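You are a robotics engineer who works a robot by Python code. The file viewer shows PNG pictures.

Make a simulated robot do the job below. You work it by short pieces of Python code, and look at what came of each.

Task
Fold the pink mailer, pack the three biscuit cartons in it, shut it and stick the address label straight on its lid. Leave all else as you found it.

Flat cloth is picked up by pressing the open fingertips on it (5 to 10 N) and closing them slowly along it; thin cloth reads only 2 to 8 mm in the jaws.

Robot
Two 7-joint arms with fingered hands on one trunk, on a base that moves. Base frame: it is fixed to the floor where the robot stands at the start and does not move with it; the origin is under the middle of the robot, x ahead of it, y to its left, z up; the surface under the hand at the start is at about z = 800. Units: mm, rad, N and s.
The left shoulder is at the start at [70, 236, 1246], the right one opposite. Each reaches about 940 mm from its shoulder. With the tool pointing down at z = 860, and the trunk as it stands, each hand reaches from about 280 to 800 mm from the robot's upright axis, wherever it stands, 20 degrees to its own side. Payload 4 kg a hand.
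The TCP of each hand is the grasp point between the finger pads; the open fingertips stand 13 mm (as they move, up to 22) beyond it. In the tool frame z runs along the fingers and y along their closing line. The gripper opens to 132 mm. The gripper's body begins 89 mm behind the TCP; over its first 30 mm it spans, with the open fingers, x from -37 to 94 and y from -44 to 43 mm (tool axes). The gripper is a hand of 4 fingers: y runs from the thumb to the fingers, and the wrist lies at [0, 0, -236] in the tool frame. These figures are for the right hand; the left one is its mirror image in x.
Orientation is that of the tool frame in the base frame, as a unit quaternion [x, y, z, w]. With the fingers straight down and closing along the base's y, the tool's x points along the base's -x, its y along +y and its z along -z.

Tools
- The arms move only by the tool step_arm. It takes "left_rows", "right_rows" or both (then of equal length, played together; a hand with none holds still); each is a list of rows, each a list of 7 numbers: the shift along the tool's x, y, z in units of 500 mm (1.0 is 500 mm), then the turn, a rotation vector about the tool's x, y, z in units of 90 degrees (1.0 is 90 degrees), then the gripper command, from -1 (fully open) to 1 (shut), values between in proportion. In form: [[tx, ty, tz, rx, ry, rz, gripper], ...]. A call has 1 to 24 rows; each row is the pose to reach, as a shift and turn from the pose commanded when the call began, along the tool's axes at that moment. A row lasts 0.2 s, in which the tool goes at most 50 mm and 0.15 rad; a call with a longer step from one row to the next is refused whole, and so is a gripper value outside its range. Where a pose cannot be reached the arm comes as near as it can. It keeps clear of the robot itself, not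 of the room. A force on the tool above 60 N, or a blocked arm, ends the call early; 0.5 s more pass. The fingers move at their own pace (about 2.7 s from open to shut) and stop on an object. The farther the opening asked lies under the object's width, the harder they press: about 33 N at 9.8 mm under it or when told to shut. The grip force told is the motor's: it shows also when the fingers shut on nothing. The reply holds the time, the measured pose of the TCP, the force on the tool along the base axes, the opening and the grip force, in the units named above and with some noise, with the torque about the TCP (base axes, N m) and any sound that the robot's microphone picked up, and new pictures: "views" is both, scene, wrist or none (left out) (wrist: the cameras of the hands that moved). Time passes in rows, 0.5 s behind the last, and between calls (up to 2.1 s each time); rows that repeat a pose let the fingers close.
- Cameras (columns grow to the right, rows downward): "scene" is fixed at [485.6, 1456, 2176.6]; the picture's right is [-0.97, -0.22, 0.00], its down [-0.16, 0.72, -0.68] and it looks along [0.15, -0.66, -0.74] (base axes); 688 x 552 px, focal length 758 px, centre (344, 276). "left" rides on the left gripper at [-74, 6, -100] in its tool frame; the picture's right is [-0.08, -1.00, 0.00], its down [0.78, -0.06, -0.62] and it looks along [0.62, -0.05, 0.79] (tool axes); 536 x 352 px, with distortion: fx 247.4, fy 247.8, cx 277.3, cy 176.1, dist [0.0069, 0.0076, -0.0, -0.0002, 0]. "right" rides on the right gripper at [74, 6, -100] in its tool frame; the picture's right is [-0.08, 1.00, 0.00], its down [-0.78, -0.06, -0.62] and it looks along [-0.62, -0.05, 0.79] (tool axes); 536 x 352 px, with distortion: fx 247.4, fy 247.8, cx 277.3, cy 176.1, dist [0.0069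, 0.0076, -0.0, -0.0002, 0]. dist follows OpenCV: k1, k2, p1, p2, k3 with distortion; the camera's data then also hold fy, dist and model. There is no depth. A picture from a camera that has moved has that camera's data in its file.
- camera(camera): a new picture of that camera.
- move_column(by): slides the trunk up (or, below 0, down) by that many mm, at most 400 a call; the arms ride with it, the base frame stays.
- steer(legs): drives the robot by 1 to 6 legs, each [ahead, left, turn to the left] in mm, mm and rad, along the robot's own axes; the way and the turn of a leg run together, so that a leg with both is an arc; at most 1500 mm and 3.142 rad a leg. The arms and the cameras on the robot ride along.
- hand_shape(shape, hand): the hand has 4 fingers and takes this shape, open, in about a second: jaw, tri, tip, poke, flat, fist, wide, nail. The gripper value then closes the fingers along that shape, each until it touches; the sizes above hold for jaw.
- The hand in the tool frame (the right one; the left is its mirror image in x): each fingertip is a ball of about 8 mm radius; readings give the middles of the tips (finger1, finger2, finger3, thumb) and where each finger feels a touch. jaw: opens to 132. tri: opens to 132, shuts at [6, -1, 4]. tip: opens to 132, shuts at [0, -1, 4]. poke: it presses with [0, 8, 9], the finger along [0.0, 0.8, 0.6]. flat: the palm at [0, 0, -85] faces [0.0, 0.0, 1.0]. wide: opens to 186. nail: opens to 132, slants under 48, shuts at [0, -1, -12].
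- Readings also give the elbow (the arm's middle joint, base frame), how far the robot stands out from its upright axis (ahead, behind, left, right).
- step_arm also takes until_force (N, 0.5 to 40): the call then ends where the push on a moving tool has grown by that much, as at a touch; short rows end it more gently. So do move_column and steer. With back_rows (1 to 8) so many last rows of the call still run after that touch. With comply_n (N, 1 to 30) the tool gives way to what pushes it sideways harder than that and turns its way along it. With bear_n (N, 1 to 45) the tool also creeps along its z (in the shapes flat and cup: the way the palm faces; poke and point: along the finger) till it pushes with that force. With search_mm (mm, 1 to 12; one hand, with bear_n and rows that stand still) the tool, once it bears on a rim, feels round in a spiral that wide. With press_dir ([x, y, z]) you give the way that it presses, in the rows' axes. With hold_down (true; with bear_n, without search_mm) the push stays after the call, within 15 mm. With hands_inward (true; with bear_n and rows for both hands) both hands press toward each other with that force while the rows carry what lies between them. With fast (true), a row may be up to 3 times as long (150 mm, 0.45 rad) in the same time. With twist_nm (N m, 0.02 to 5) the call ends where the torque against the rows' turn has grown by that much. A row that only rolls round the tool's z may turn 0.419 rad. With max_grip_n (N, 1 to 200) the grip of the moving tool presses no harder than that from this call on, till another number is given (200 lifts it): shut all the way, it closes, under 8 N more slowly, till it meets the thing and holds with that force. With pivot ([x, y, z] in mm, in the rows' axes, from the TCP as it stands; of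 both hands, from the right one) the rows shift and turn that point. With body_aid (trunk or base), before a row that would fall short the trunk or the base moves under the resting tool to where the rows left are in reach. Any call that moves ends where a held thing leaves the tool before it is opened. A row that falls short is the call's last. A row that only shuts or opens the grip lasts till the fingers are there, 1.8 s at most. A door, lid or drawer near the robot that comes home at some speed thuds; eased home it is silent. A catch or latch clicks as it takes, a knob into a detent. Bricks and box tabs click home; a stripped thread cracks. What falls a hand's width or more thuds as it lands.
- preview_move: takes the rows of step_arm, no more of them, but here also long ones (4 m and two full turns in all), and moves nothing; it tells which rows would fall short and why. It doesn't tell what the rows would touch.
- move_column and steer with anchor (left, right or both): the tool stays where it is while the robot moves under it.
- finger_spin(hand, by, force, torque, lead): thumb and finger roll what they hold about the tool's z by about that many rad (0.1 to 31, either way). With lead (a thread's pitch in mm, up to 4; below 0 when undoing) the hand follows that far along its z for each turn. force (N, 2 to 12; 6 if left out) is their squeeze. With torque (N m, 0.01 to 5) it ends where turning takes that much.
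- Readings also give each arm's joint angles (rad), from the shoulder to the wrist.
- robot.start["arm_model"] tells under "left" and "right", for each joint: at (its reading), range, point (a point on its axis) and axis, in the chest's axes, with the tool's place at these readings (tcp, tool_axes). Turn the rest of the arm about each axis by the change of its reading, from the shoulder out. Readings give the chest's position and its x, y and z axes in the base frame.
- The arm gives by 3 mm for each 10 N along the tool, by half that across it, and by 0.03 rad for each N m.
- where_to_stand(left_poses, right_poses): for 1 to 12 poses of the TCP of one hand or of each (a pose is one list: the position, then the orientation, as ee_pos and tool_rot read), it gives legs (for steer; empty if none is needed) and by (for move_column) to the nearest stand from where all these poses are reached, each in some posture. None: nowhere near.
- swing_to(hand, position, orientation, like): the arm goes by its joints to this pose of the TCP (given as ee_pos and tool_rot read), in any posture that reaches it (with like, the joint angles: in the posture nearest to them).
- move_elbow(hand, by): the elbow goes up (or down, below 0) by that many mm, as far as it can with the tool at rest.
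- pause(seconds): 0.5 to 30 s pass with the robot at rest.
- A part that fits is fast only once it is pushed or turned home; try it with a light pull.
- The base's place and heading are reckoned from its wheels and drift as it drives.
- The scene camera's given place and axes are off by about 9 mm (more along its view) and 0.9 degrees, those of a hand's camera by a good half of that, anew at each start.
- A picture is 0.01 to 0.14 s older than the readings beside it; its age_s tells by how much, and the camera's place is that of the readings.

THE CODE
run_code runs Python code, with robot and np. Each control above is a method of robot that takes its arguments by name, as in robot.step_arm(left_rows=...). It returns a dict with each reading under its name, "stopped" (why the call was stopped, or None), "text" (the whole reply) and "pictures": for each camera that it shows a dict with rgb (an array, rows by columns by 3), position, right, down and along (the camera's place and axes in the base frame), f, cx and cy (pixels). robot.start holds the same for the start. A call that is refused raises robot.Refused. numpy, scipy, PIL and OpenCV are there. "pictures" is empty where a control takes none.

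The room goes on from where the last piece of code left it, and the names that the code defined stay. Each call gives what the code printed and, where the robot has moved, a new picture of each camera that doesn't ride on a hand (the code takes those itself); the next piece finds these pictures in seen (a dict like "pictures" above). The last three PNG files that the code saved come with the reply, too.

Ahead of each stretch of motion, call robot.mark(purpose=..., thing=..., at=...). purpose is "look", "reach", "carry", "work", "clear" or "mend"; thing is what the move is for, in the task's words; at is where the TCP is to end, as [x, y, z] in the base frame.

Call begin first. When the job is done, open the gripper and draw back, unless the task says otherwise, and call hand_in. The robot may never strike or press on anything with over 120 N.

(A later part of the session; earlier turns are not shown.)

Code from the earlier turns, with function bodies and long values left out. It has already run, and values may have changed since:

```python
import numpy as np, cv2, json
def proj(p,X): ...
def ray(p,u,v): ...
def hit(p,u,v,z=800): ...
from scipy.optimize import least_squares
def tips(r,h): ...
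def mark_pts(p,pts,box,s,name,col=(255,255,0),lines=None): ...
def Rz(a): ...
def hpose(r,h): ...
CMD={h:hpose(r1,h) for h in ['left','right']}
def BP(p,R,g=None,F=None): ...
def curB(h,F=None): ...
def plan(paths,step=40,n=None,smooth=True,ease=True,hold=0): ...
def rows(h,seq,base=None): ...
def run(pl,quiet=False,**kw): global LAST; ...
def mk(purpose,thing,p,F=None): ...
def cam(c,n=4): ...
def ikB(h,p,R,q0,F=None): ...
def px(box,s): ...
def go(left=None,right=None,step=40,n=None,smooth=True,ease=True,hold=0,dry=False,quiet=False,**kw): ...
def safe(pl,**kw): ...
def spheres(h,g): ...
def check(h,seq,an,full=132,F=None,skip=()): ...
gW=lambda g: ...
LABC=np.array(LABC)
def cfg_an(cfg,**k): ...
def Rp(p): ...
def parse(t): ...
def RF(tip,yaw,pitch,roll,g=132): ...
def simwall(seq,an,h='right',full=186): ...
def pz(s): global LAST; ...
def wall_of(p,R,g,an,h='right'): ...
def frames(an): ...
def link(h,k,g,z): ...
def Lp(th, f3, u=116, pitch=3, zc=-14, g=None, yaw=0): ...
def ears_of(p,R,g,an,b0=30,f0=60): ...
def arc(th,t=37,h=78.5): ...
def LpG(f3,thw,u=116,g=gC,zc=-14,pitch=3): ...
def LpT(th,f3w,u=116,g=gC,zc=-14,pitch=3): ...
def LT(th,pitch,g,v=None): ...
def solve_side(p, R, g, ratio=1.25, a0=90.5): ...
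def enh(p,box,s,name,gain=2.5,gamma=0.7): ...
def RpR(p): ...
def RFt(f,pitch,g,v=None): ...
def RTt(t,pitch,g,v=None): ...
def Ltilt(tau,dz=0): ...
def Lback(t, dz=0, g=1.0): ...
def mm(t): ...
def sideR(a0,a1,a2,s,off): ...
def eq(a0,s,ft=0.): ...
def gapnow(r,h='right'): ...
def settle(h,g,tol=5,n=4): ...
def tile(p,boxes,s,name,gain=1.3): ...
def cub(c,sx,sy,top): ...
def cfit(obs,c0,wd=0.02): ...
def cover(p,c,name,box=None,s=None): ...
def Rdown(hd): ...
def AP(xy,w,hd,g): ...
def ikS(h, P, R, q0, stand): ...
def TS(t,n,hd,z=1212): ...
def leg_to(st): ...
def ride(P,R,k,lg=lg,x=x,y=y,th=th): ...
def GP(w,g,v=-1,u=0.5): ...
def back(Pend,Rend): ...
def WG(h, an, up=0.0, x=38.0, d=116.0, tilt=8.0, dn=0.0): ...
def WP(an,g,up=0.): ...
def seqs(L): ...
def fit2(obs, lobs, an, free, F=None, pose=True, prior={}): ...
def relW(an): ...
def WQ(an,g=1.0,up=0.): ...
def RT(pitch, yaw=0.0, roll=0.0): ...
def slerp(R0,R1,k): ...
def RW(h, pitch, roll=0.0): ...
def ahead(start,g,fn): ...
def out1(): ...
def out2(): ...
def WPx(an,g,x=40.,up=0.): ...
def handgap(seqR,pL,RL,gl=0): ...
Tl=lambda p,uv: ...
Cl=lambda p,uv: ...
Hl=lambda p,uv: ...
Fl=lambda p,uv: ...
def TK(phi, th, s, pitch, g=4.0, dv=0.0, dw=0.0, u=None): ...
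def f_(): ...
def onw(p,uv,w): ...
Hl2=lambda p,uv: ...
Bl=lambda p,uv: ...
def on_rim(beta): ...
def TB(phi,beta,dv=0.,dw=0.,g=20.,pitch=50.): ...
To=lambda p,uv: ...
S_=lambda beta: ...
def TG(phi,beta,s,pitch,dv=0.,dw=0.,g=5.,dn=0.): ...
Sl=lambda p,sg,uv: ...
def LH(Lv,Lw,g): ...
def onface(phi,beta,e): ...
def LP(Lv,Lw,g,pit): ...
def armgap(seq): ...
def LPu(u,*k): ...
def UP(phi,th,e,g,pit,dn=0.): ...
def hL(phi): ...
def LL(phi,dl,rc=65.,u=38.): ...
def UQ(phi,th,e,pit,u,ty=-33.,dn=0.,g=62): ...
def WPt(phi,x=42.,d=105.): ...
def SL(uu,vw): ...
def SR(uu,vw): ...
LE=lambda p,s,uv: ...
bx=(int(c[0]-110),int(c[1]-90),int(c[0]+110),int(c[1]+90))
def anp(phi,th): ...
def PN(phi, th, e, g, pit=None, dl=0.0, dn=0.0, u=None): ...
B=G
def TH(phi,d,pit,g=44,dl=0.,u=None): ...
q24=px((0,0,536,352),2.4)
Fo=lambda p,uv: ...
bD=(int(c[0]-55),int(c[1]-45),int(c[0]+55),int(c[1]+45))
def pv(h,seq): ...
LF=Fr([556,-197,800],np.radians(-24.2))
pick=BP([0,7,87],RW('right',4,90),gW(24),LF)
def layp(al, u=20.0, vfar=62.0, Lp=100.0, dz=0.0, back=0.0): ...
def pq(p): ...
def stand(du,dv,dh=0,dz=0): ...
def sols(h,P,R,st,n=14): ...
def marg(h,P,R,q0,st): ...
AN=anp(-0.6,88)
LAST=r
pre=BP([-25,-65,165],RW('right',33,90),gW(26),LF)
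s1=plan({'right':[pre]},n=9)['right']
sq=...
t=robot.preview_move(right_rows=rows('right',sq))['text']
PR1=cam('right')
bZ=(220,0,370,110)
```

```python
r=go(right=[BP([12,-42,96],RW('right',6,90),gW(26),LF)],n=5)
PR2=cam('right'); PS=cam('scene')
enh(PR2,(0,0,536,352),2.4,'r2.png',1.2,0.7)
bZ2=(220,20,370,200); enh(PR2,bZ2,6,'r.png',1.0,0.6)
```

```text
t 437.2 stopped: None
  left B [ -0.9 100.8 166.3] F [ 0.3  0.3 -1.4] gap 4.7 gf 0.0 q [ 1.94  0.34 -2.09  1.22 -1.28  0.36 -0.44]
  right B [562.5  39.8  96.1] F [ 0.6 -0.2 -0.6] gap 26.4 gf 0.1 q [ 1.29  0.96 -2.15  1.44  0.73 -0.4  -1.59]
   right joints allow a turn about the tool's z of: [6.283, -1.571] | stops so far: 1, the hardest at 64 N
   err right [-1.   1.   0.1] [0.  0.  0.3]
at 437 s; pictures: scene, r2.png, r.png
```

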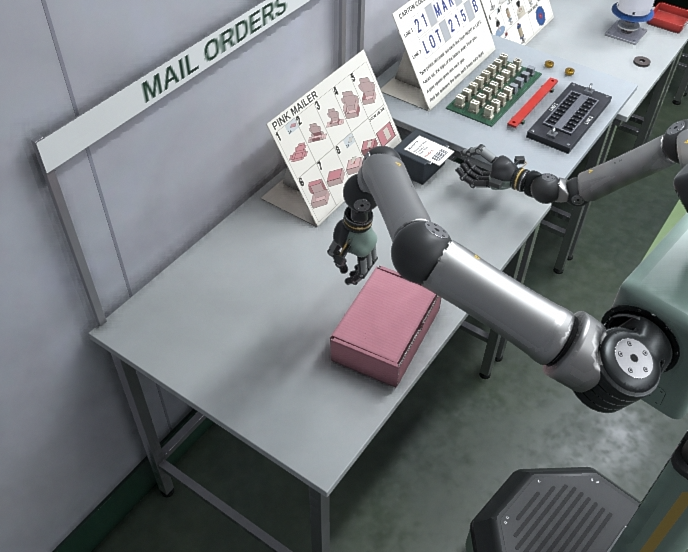

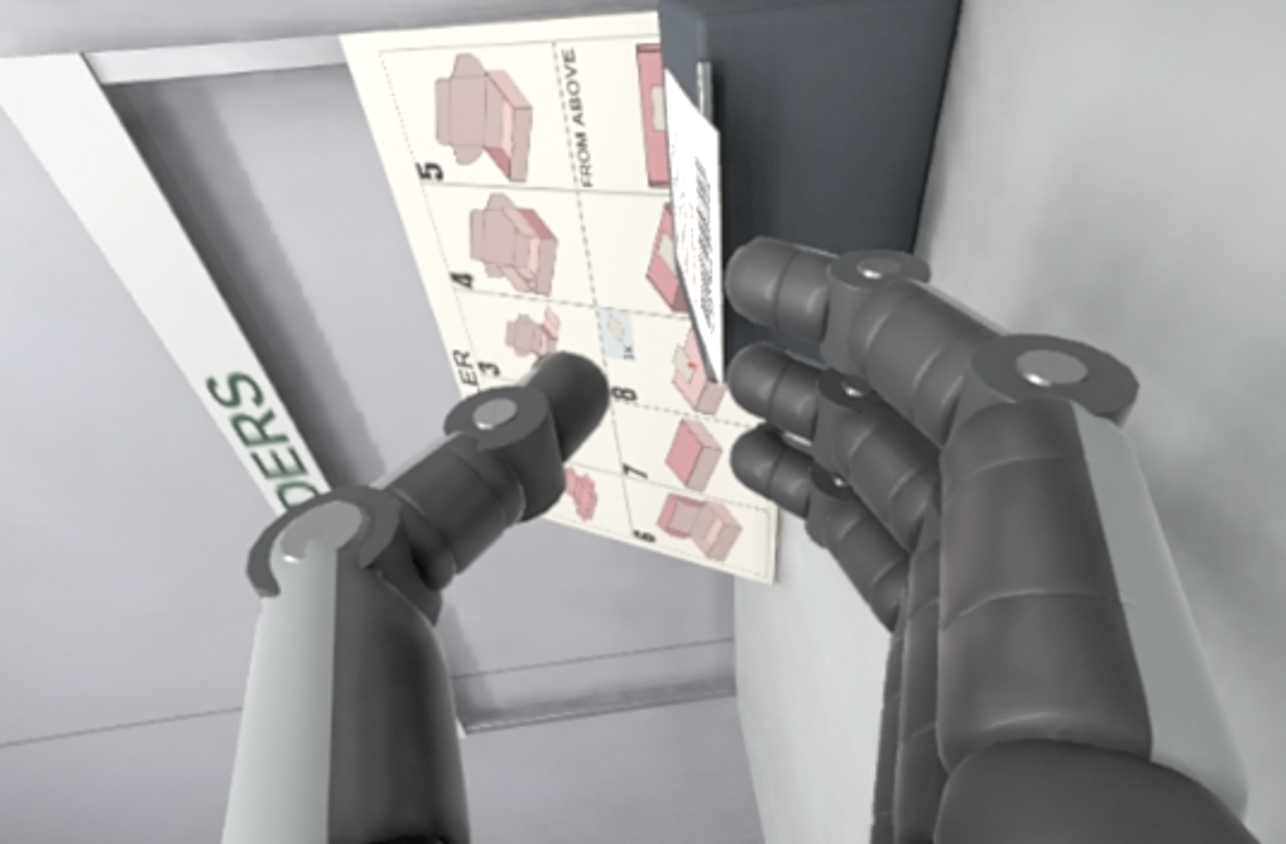

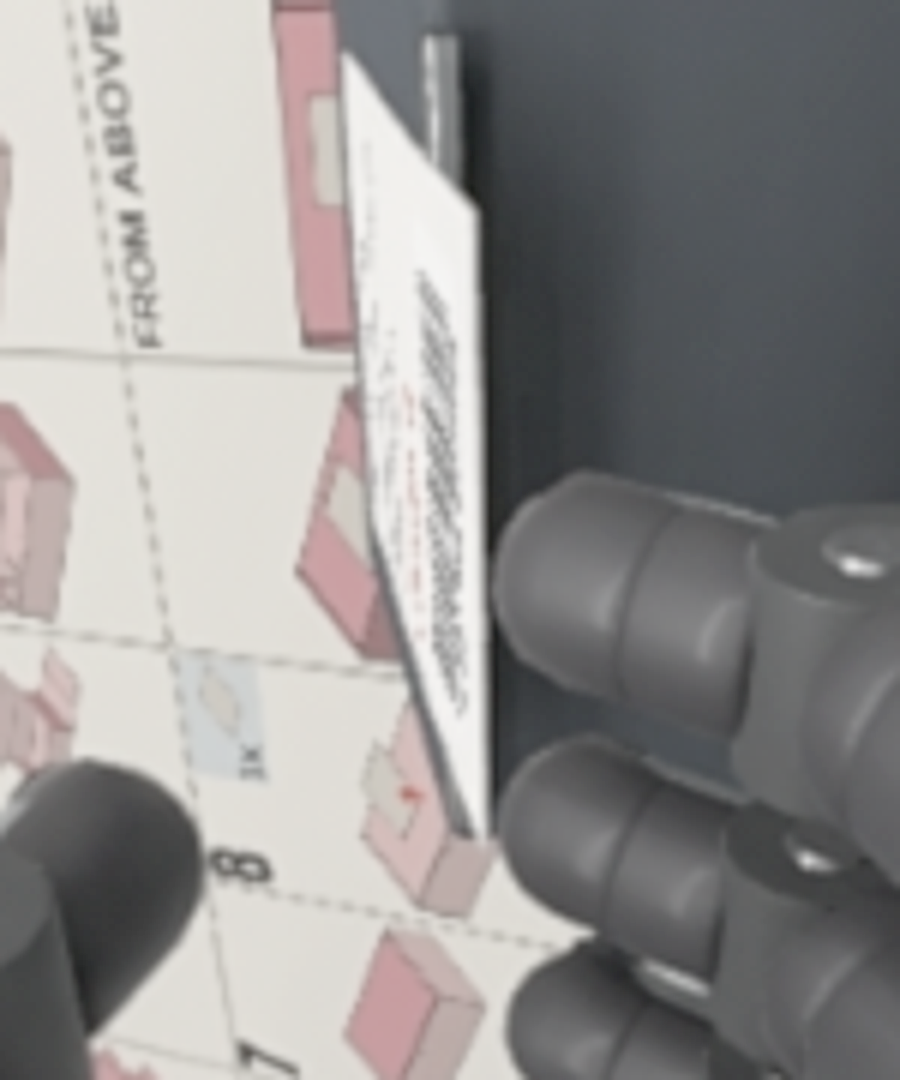

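```python
qa=px(bZ,8); qb=px(bZ2,6)
def labc(x): # centre of near edge u,v,w, yaw, width, length
    Rl=Rz(x[3]); c=np.array(x[:3]); return [LF.P(c+Rl@np.array([s*x[4]/2,t*x[5],0])) for s,t in [(-1,0),(1,0),(1,1),(-1,1)]]
def ldist(p,A_,C_,uv):
    o=np.array(p['position'],float); n=np.cross(A_-o,C_-o); n/=np.linalg.norm(n); d=ray(p,*uv); return p['f']*n@d/np.linalg.norm(d)
def f(x):
    C=labc(x); r=[]
    for p,i,uv in [(PR1,0,qa(779,710)),(PR1,3,qa(264,521)),(PR2,0,qb(488,850)),(PR2,1,qb(480,210)),(PR2,2,qb(344,50)),(PR2,3,qb(374,528))]: r+=list(np.ravel(proj(p,C[i]))-uv)
    r+=[ldist(PR1,C[0],C[1],qa(800,4)),ldist(PR1,C[2],C[3],qa(195,4))]
    return np.array(r)
s=least_squares(f,[14,0,86,0,71,110]); print(s.x.round(1),s.fun.round(1))
XL0=s.x.copy()
print('bar left',LF.inv(hit(PR1,*qa(655,752),z=800+s.x[2]-2)).round(1),'top corner',LF.inv(hit(PR1,*qa(612,797),z=800+s.x[2]-3)).round(1))
print('foot',[LF.inv(hit(PR2,*q24(*uv),z=800)).round(1)[:2].tolist() for uv in [(961,2),(915,245)]])
print(LF.inv(tips(LAST,'right')).round(1),LAST['right_fingertips'])
```

```text
[ 11.7  12.9  74.9   0.5  76.8 115.9] [-0.4 -1.   0.2 -0.1  0.3  2.  -0.6 -0.3  0.7  0.4  0.8 -1.2  0.9  0.3]
bar left [-39.   36.8  72.9] top corner [-47.8  47.2  71.9]
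foot [[67.4, 51.0], [-1.3, 50.6]]
[[ 34.  -38.   74.9]
 [  9.8 -38.3  74.2]
 [-12.1 -38.3  75. ]
 [  9.9 -36.6 117.1]] [[23.2, 20.8, 5.3], [-1.0, 21.5, 5.2], [-22.9, 20.7, 5.2], [-0.9, -21.4, 2.4]]
at 437 s; pictures: none, as the robot has not moved
```

```python
Rp=Rz(XL0[3])@RW('right',4.5,90)
pk=np.array([XL0[0],XL0[1]+12-5,XL0[2]+0.5])
nm,C,rad=spheres('right',26); X=pk+C@Rp.T; print('table clearance',(X[:,2]-rad).min().round(1),nm[(X[:,2]-rad).argmin()])
sR=[BP([12,-24,82],Rp,gW(26),LF),BP(pk+[0,-22,0.5],Rp,gW(24),LF),BP(pk+[0,-8,0],Rp,gW(20),LF),BP(pk,Rp,gW(16),LF)]
mk('reach','address label',pk,LF)
r=safe({'right':sR})
print(LF.inv(tips(r,'right')).round(1))
PR3=cam('right'); mark_pts(PR3,labc(XL0),(160,20,420,260),4.5,'r.png',col=(255,0,0))
```

```text
table clearance 18.3 f1pip
t 438.6 stopped: None
  left B [ -1.  100.7 166.4] F [-0.4  0.5 -0.2] gap 4.7 gf 0.0 q [ 1.94  0.34 -2.09  1.23 -1.28  0.36 -0.44]
  right B [574.   99.6  74.7] F [-0.1 -0.8  1. ] gap 17.6 gf 0.1 q [ 1.21  0.78 -2.08  1.1   0.69 -0.31 -1.46]
   right joints allow a turn about the tool's z of: [6.283, -1.745] | stops so far: 1, the hardest at 64 N
   err right [ 0.1 -0.3 -0.7] [-0.1  0.2  0.2]
[[ 35.3  23.5  57.2]
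 [ 11.   24.   56.8]
 [-11.6  22.7  57.9]
 [ 11.6  23.8  90.7]]
at 439 s; pictures: scene, r.png
```

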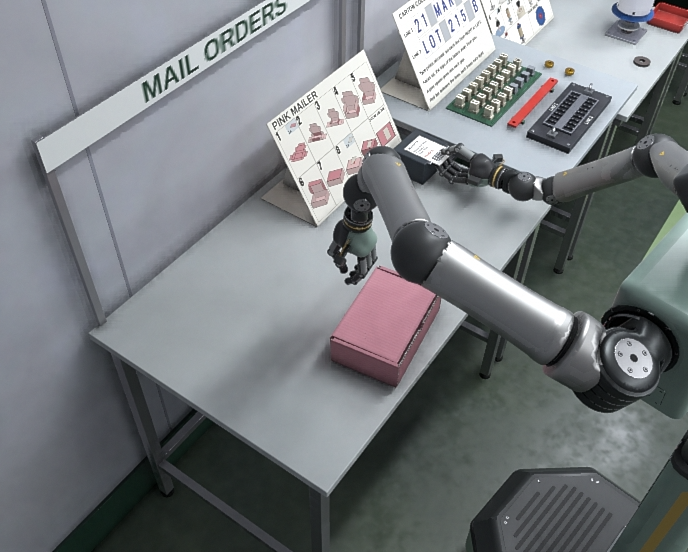

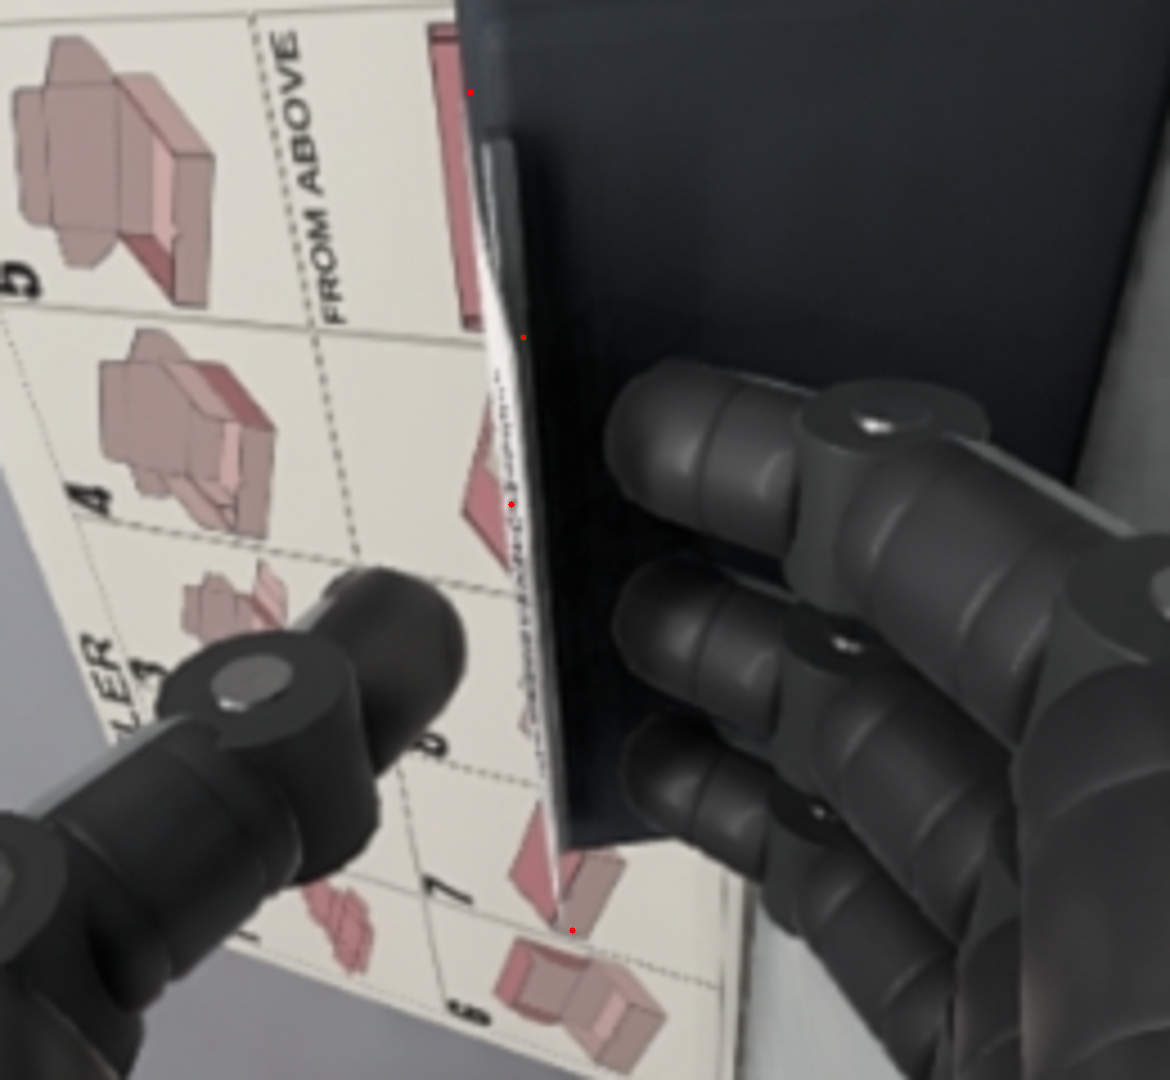

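```python
sR=[BP(pk+[0,0.5,0],Rp,1.0,LF)]*3
r=run({'right':sR},max_grip_n=7)
print(LF.inv(tips(r,'right')).round(1),r['right_fingertips'])
PR3=cam('right'); mark_pts(PR3,labc(XL0),(160,20,420,260),4.5,'r.png',col=(255,0,0))
```

```text
t 440.3 stopped: None
  left B [ -0.9 100.8 166.3] F [-0.3  0.   0.4] gap 4.7 gf 0.1 q [ 1.94  0.34 -2.09  1.23 -1.28  0.36 -0.44]
  right B [575.7 101.2  76.6] F [0.5 1.3 1.2] gap 0.2 gf 6.7 q [ 1.21  0.78 -2.08  1.09  0.69 -0.31 -1.46]
   left_mean force: [0.15, -0.21, 0.05] | right_mean force: [0.29, -0.39, -0.04] | right_touch: [-, [-0.1, 0.5, 5.4], -, [0.3, -0.2, 3.9]] | right joints allow a turn about the tool's z of: [6.283, -1.745] | stops so far: 1, the hardest at 64 N
   err right [1.7 0.8 1.2] [-0.   0.3  0. ]
[[ 35.8  24.6  72. ]
 [ 12.7  27.1  69.1]
 [-10.5  23.3  76. ]
 [ 14.   25.7  83.1]] [[22.6, 4.3, 3.2], [-0.4, 7.0, 6.2], [-23.7, 0.5, 2.1], [0.8, -6.8, 3.6]]
at 440 s; pictures: scene, r.png
```

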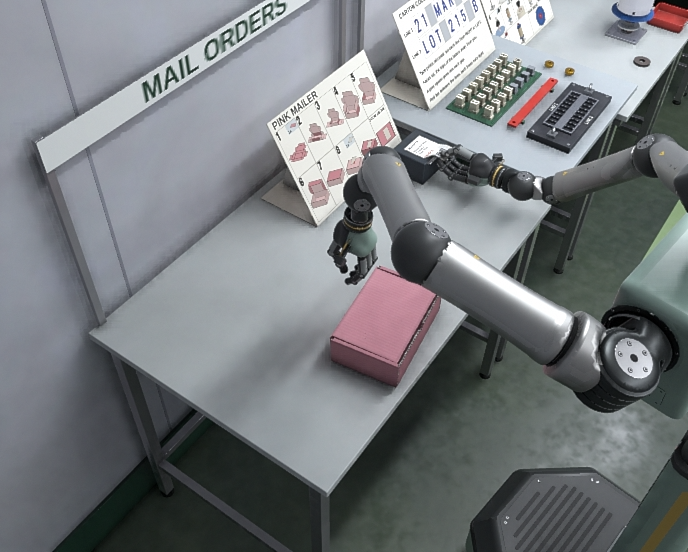

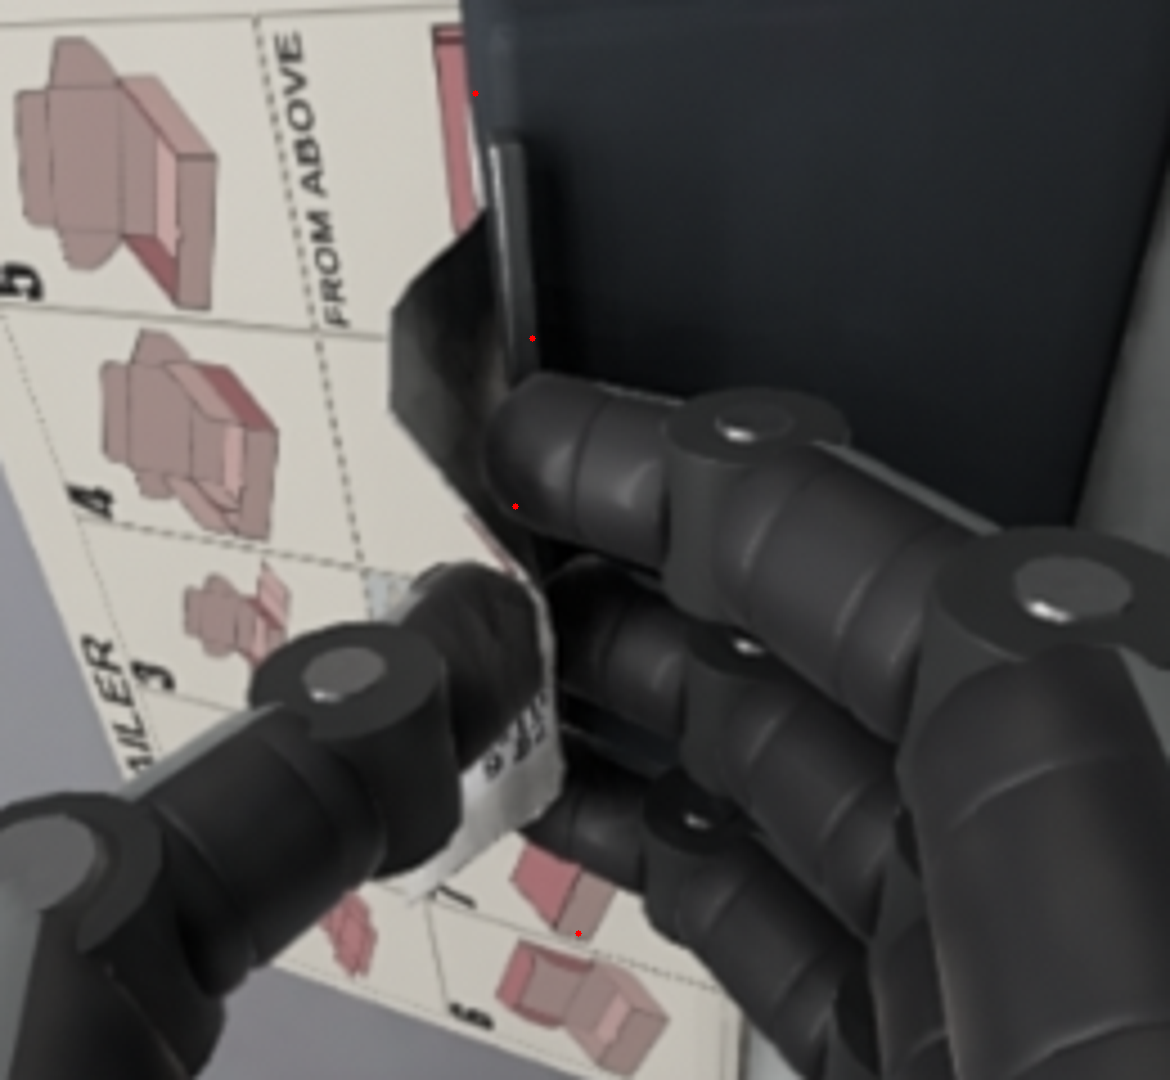

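```python
enh(cam('scene'),bD,10,'s0.png',1.0,0.8)
mk('work','address label',pk+[0,-4,24],LF)
sR=[BP(pk+d,Rp,1.0,LF) for d in ([0,0.5,5],[0,0,11],[0,-2,18],[0,-4,24])]
r=safe({'right':sR},until_force=4)
print(r['right_fingertips'])
PR3=cam('right'); PS=cam('scene'); enh(PR3,(160,20,420,260),4.5,'r.png',1.3,0.7); enh(PS,bD,10,'s.png',1.0,0.8)
```

```text
t 441.7 stopped: None
  left B [ -1.  100.8 166.2] F [ 0.  -0.9 -0.4] gap 4.7 gf 0.0 q [ 1.94  0.34 -2.09  1.22 -1.28  0.36 -0.44]
  right B [572.3  94.8  98.8] F [ 0.4  0.5 -0.9] gap 0.2 gf 7.3 q [ 1.28  0.83 -2.11  1.2   0.67 -0.34 -1.48]
   right_touch: [-, [0.0, 0.9, 5.1], -, [0.0, 0.7, 3.3]] | right joints allow a turn about the tool's z of: [6.283, -1.745] | stops so far: 1, the hardest at 64 N
   err right [-0.8 -1.1 -0.6] [-0.   0.3  0. ]
[[22.6, 4.3, 3.2], [-0.4, 7.0, 6.2], [-22.9, 1.9, 4.5], [-0.1, -5.5, 2.7]]
at 442 s; pictures: scene, s0.png, r.png, s.png
```

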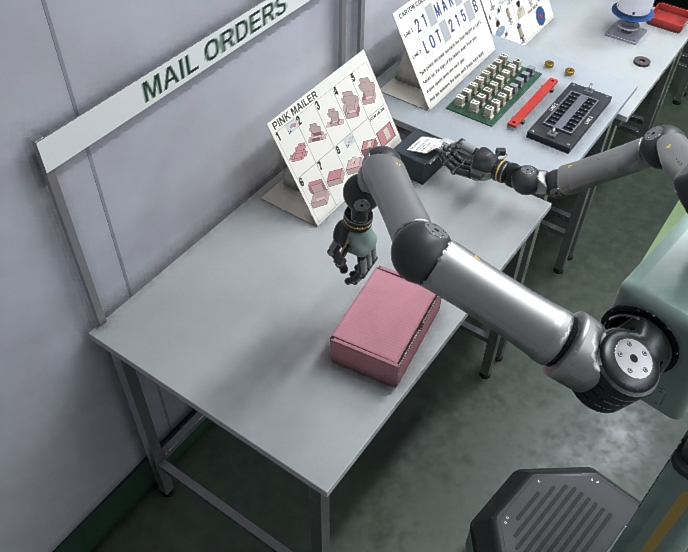

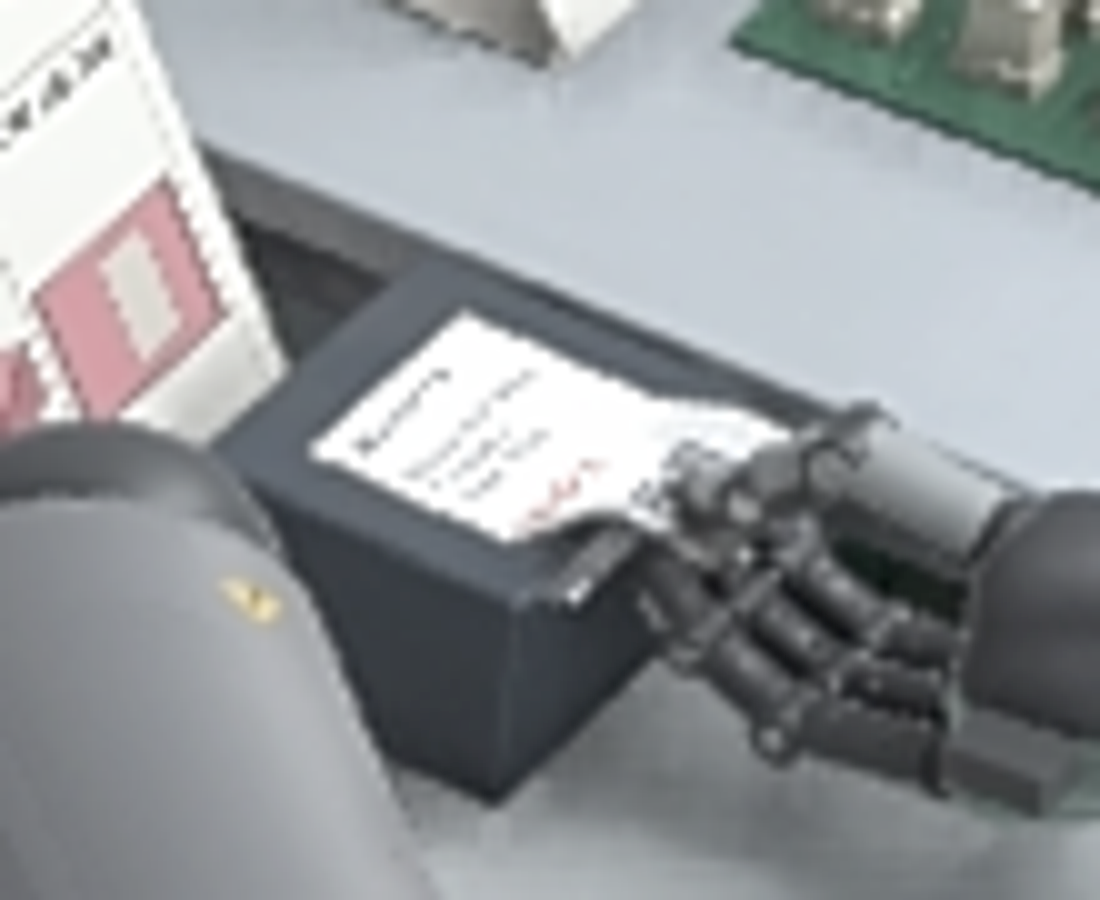

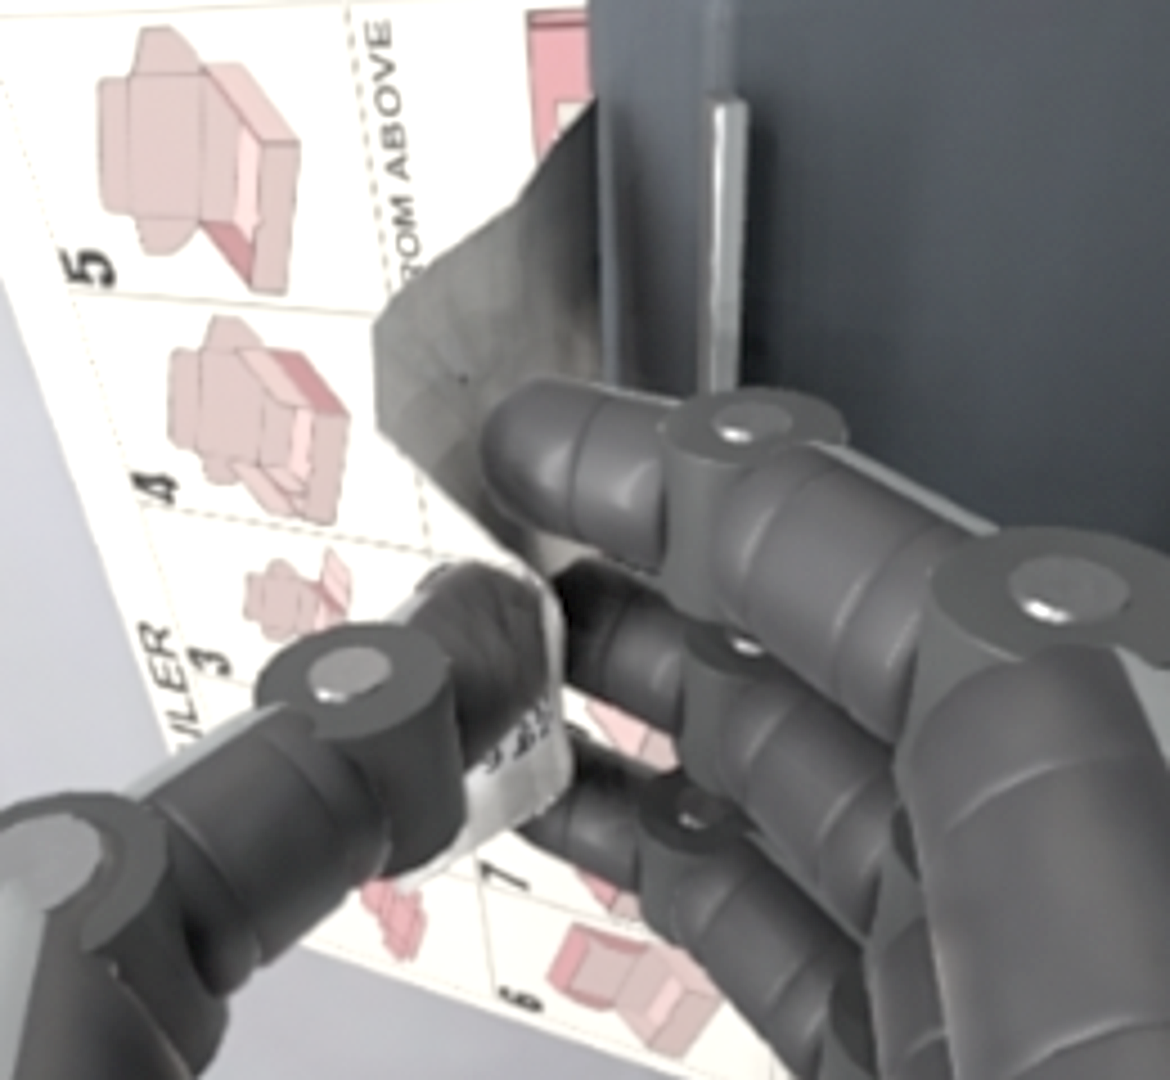

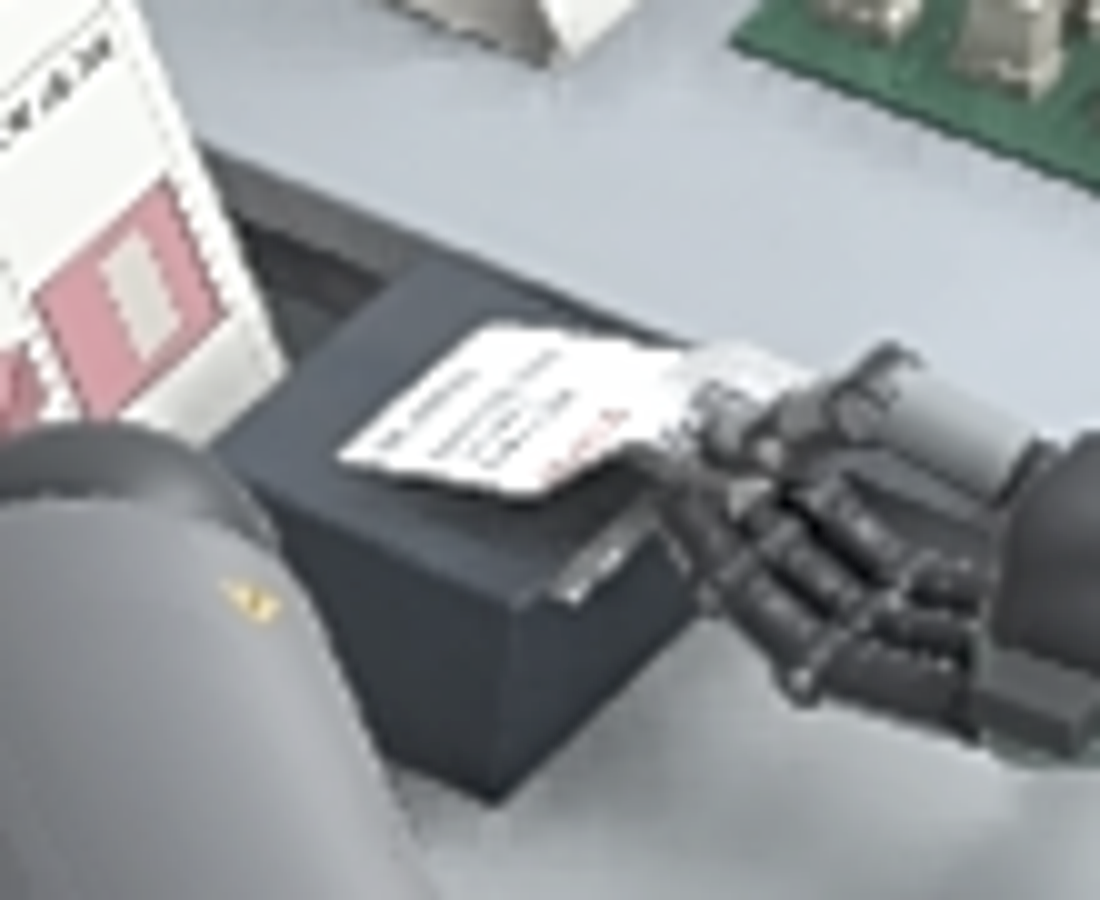

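```python
mk('carry','address label',B.inv(layp(20)[0]))
sR=[BP(pk+d,Rp,1.0,LF) for d in ([0,-7,34],[-2,-14,52],[-8,-26,72],[-20,-40,86],[-32,-50,90])]
r=safe({'right':sR})
print(r['right_fingertips'])
PR3=cam('right'); PS=cam('scene'); PLc=cam('left'); enh(PR3,(0,0,536,352),2.4,'r.png',1.1,0.7); bD2=(bD[0],bD[1]-15,bD[2],bD[3]-15); enh(PS,bD2,10,'s.png',1.0,0.8); enh(PLc,(180,260,380,352),6,'l.png',1.0,0.8)
```

```text
t 443.2 stopped: None
  left B [ -1.1 100.9 166.4] F [-0.5 -0.5  1.1] gap 4.7 gf 0.2 q [ 1.95  0.34 -2.09  1.22 -1.28  0.36 -0.44]
  right B [532.5  56.4 165.8] F [-0.  -0.3  0.7] gap 0.2 gf 6.9 q [ 1.45  1.   -2.14  1.61  0.64 -0.49 -1.63]
   right_touch: [-, [0.2, 1.3, 5.5], -, [0.2, 1.3, 3.5]] | right joints allow a turn about the tool's z of: [6.283, -1.571] | stops so far: 1, the hardest at 64 N
   err right [-1.2  0.2  0.4] [-0.   0.3  0. ]
[[22.6, 4.3, 3.2], [-0.4, 7.0, 6.2], [-22.9, 1.9, 4.5], [-0.1, -5.5, 2.7]]
at 443 s; pictures: scene, r.png, s.png, l.png
```

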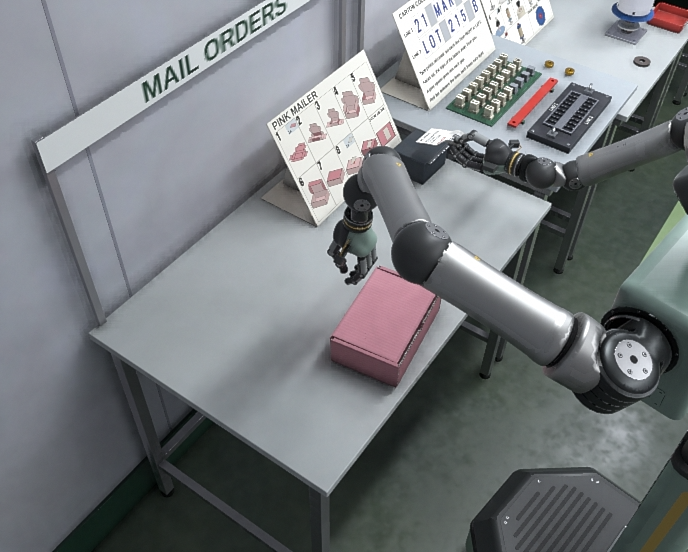

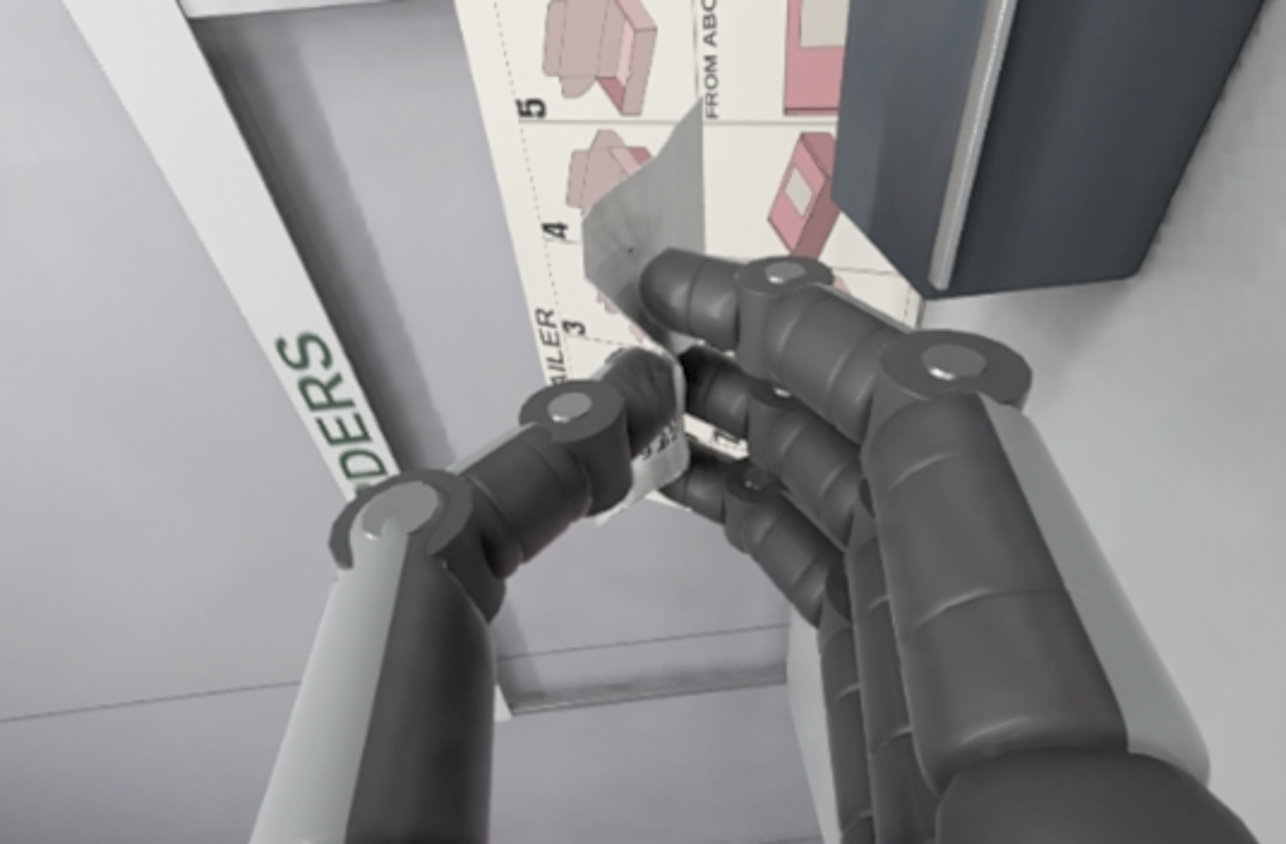

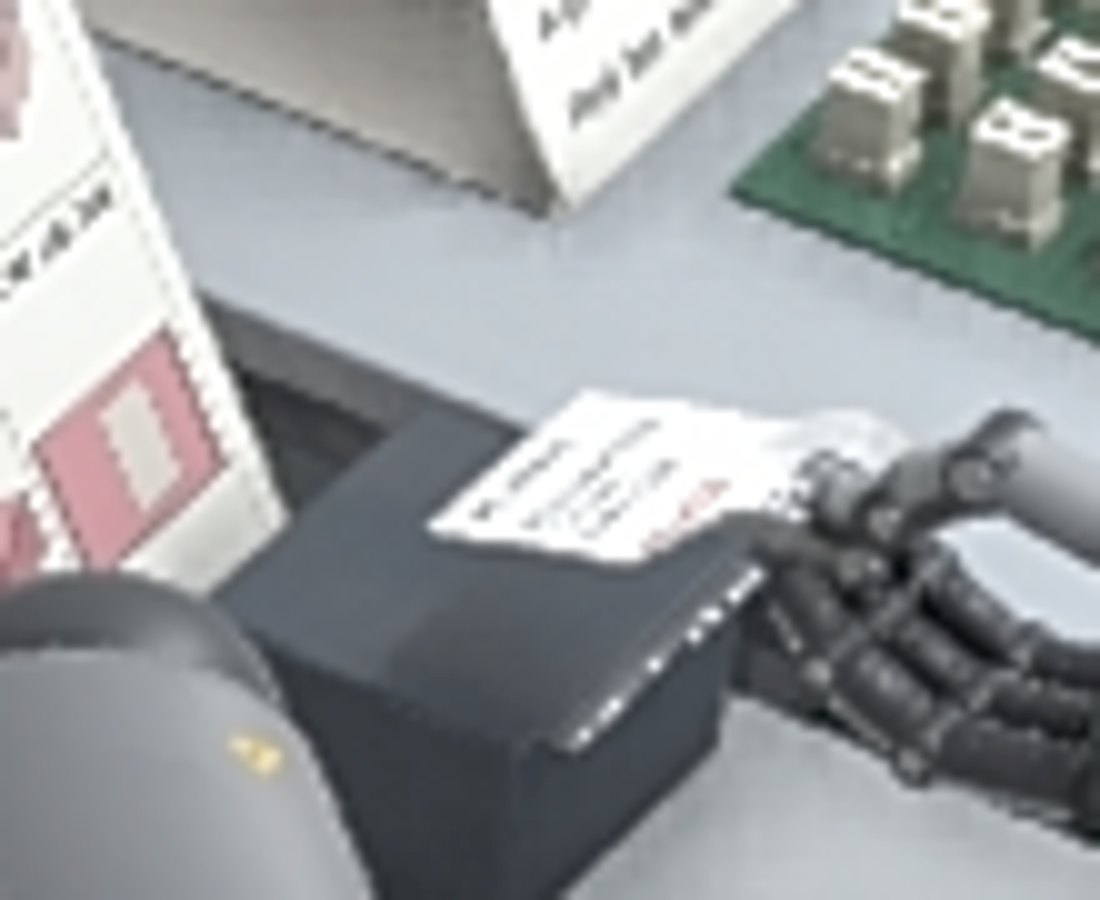

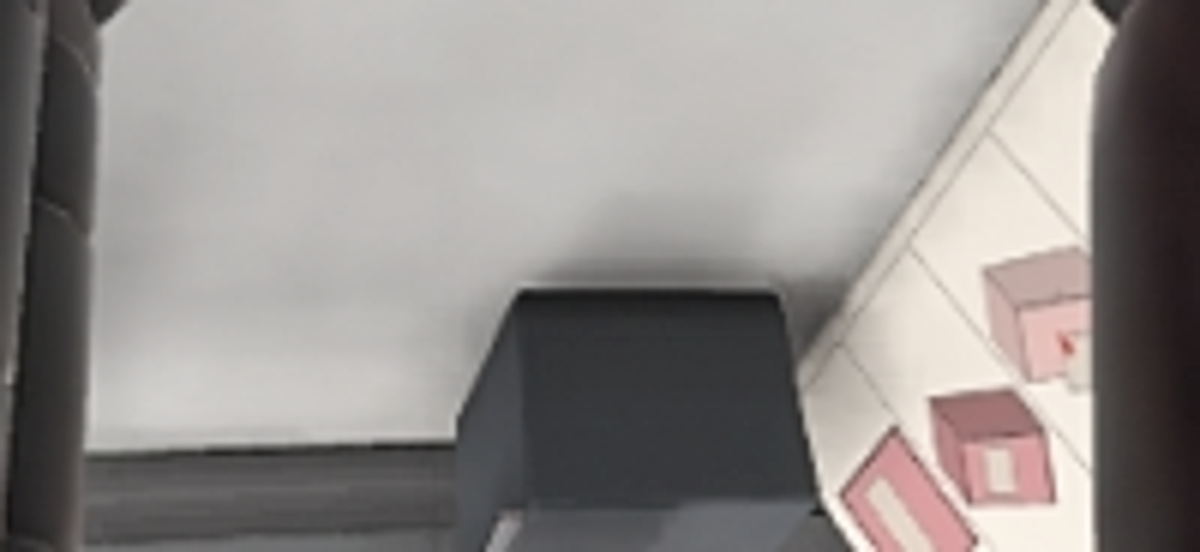

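```python
pR,RR_=hpose(LAST,'right')
def toolray(p,uv,x):
    o=RR_.T@(np.array(p['position'])-pR); d=RR_.T@ray(p,*uv); return o+d*(x-o[0])/d[0]
for x in (34,38,42): print(x,toolray(PR3,q24(702,97),x).round(1))
print('near right',toolray(PR3,q24(585,280),34).round(1),'near left',toolray(PR3,q24(598,523),-34).round(1))
enh(PLc,(0,0,536,352),2.4,'l.png',1.4,0.8)
print(np.sqrt(1))
```

```text
34 [ 34.   12.2 124.3]
38 [ 38.   11.3 100.7]
42 [42.  10.3 77. ]
near right [ 34.  -12.4 -15.5] near left [-34.  -21.5  -3.1]
1.0
at 443 s; pictures: l.png
```

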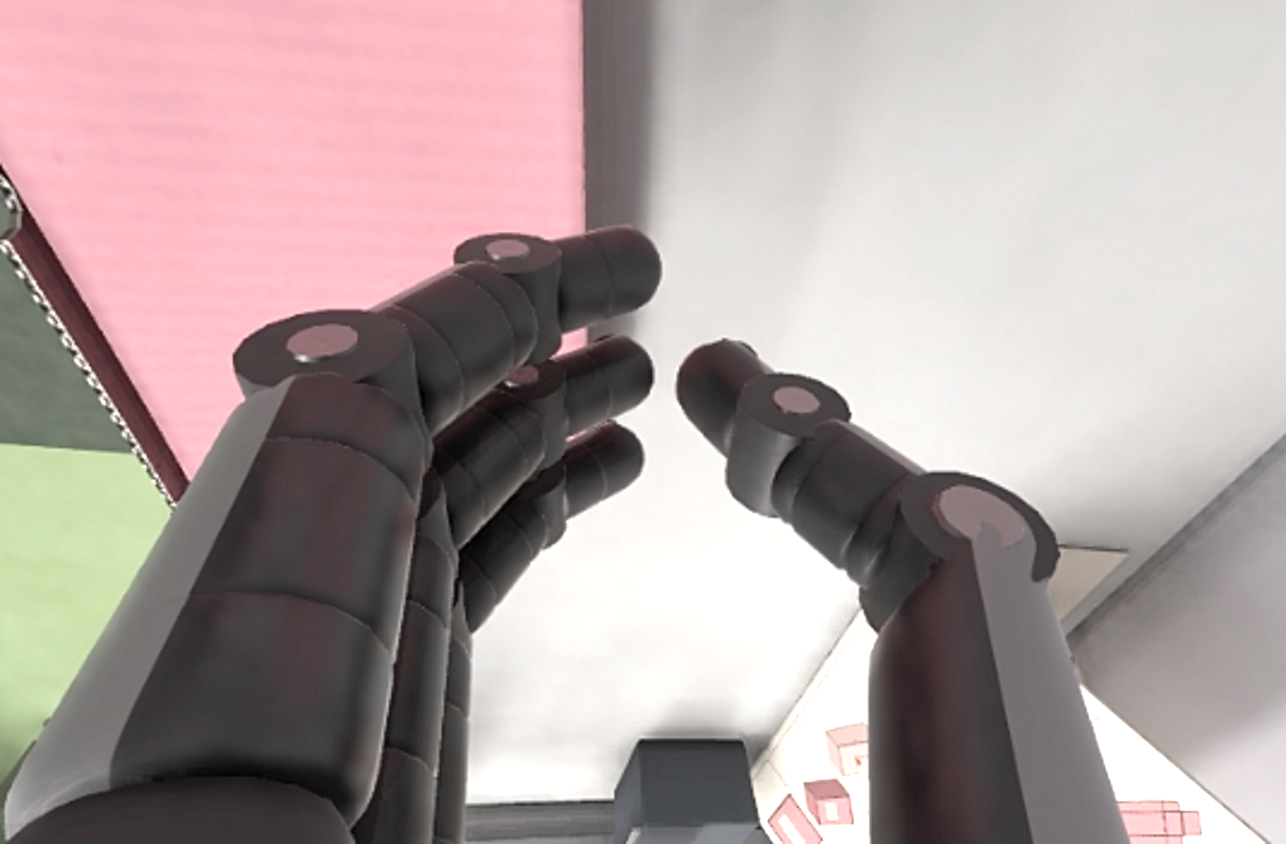

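```python
lobs=[Hl(PLc,q24(582,2)),Hl(PLc,q24(586,230)),Fo(PLc,q24(4,246)),Fo(PLc,q24(172,503)),Cl(PLc,q24(2,166)),Cl(PLc,q24(186,480))]
for uv in [(582,2),(586,230),(4,246),(172,503),(2,166),(186,480),(4,186),(16,226)]: print(uv,onw(PLc,q24(*uv),75.3).round(1))
R20=RW('right',20,90)
hov=BP([20,-32,143],R20,1.0)
pl=plan({'right':[BP([330,10,165],slerp(curB('right')[1],R20,0.5),1.0),BP([120,-30,150],R20,1.0),hov]},n=19)
print(check('right',pl['right'],AN,186)[:2]); ptsL=ikB('left',*curB('left'),LAST['left_joint angles'])[3]; print(armgap(pl['right']))
r=safe(pl)
PR4=cam('right'); PS=cam('scene'); PLc=cam('left'); enh(PR4,(0,0,536,352),2.4,'r.png',1.1,0.7); enh(PS,bx,5,'s.png',1.0,0.8); enh(PLc,(0,0,536,352),2.4,'l.png',1.0,0.8)
```

```text
(582, 2) [-59.1  86.7  75.3]
(586, 230) [-0.1 87.3 75.3]
(4, 246) [ 11.8 -78.1  75.3]
(172, 503) [117.  -76.9  75.3]
(2, 166) [-10.5 -66.5  75.3]
(186, 480) [104.7 -67.3  75.3]
(4, 186) [ -5.3 -68.9  75.3]
(16, 226) [  5.7 -72.   75.3]
[(18, 28.8, 'f', 'f1pip'), (17, 29.9, 'f', 'f1pip')]
[(71.3, 18, 'thtip', 'f3pip'), (72.2, 17, 'thtip', 'f3pip'), (80.2, 16, 'thtip', 'f3pip')]
t 448.0 stopped: None
  left B [ -2.6 101.2 165.2] F [0.4 0.4 0. ] gap 4.7 gf 0.0 q [ 1.94  0.34 -2.09  1.22 -1.28  0.36 -0.44]
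  right B [ 20.8 -32.3 143.1] F [-0.  -0.3 -0.2] gap 0.2 gf 6.8 q [ 1.4   0.08 -2.13  1.92  0.86 -1.54 -1.95]
   right_touch: [-, [0.0, 0.7, 4.8], -, [-0.1, 1.4, 3.3]] | right joints allow a turn about the tool's z of: [5.411, -2.793] | stops so far: 1, the hardest at 64 N
   err right [ 0.8 -0.3  0.1] [-0.1 -0.1 -0.1]
at 448 s; pictures: scene, r.png, s.png, l.png
```

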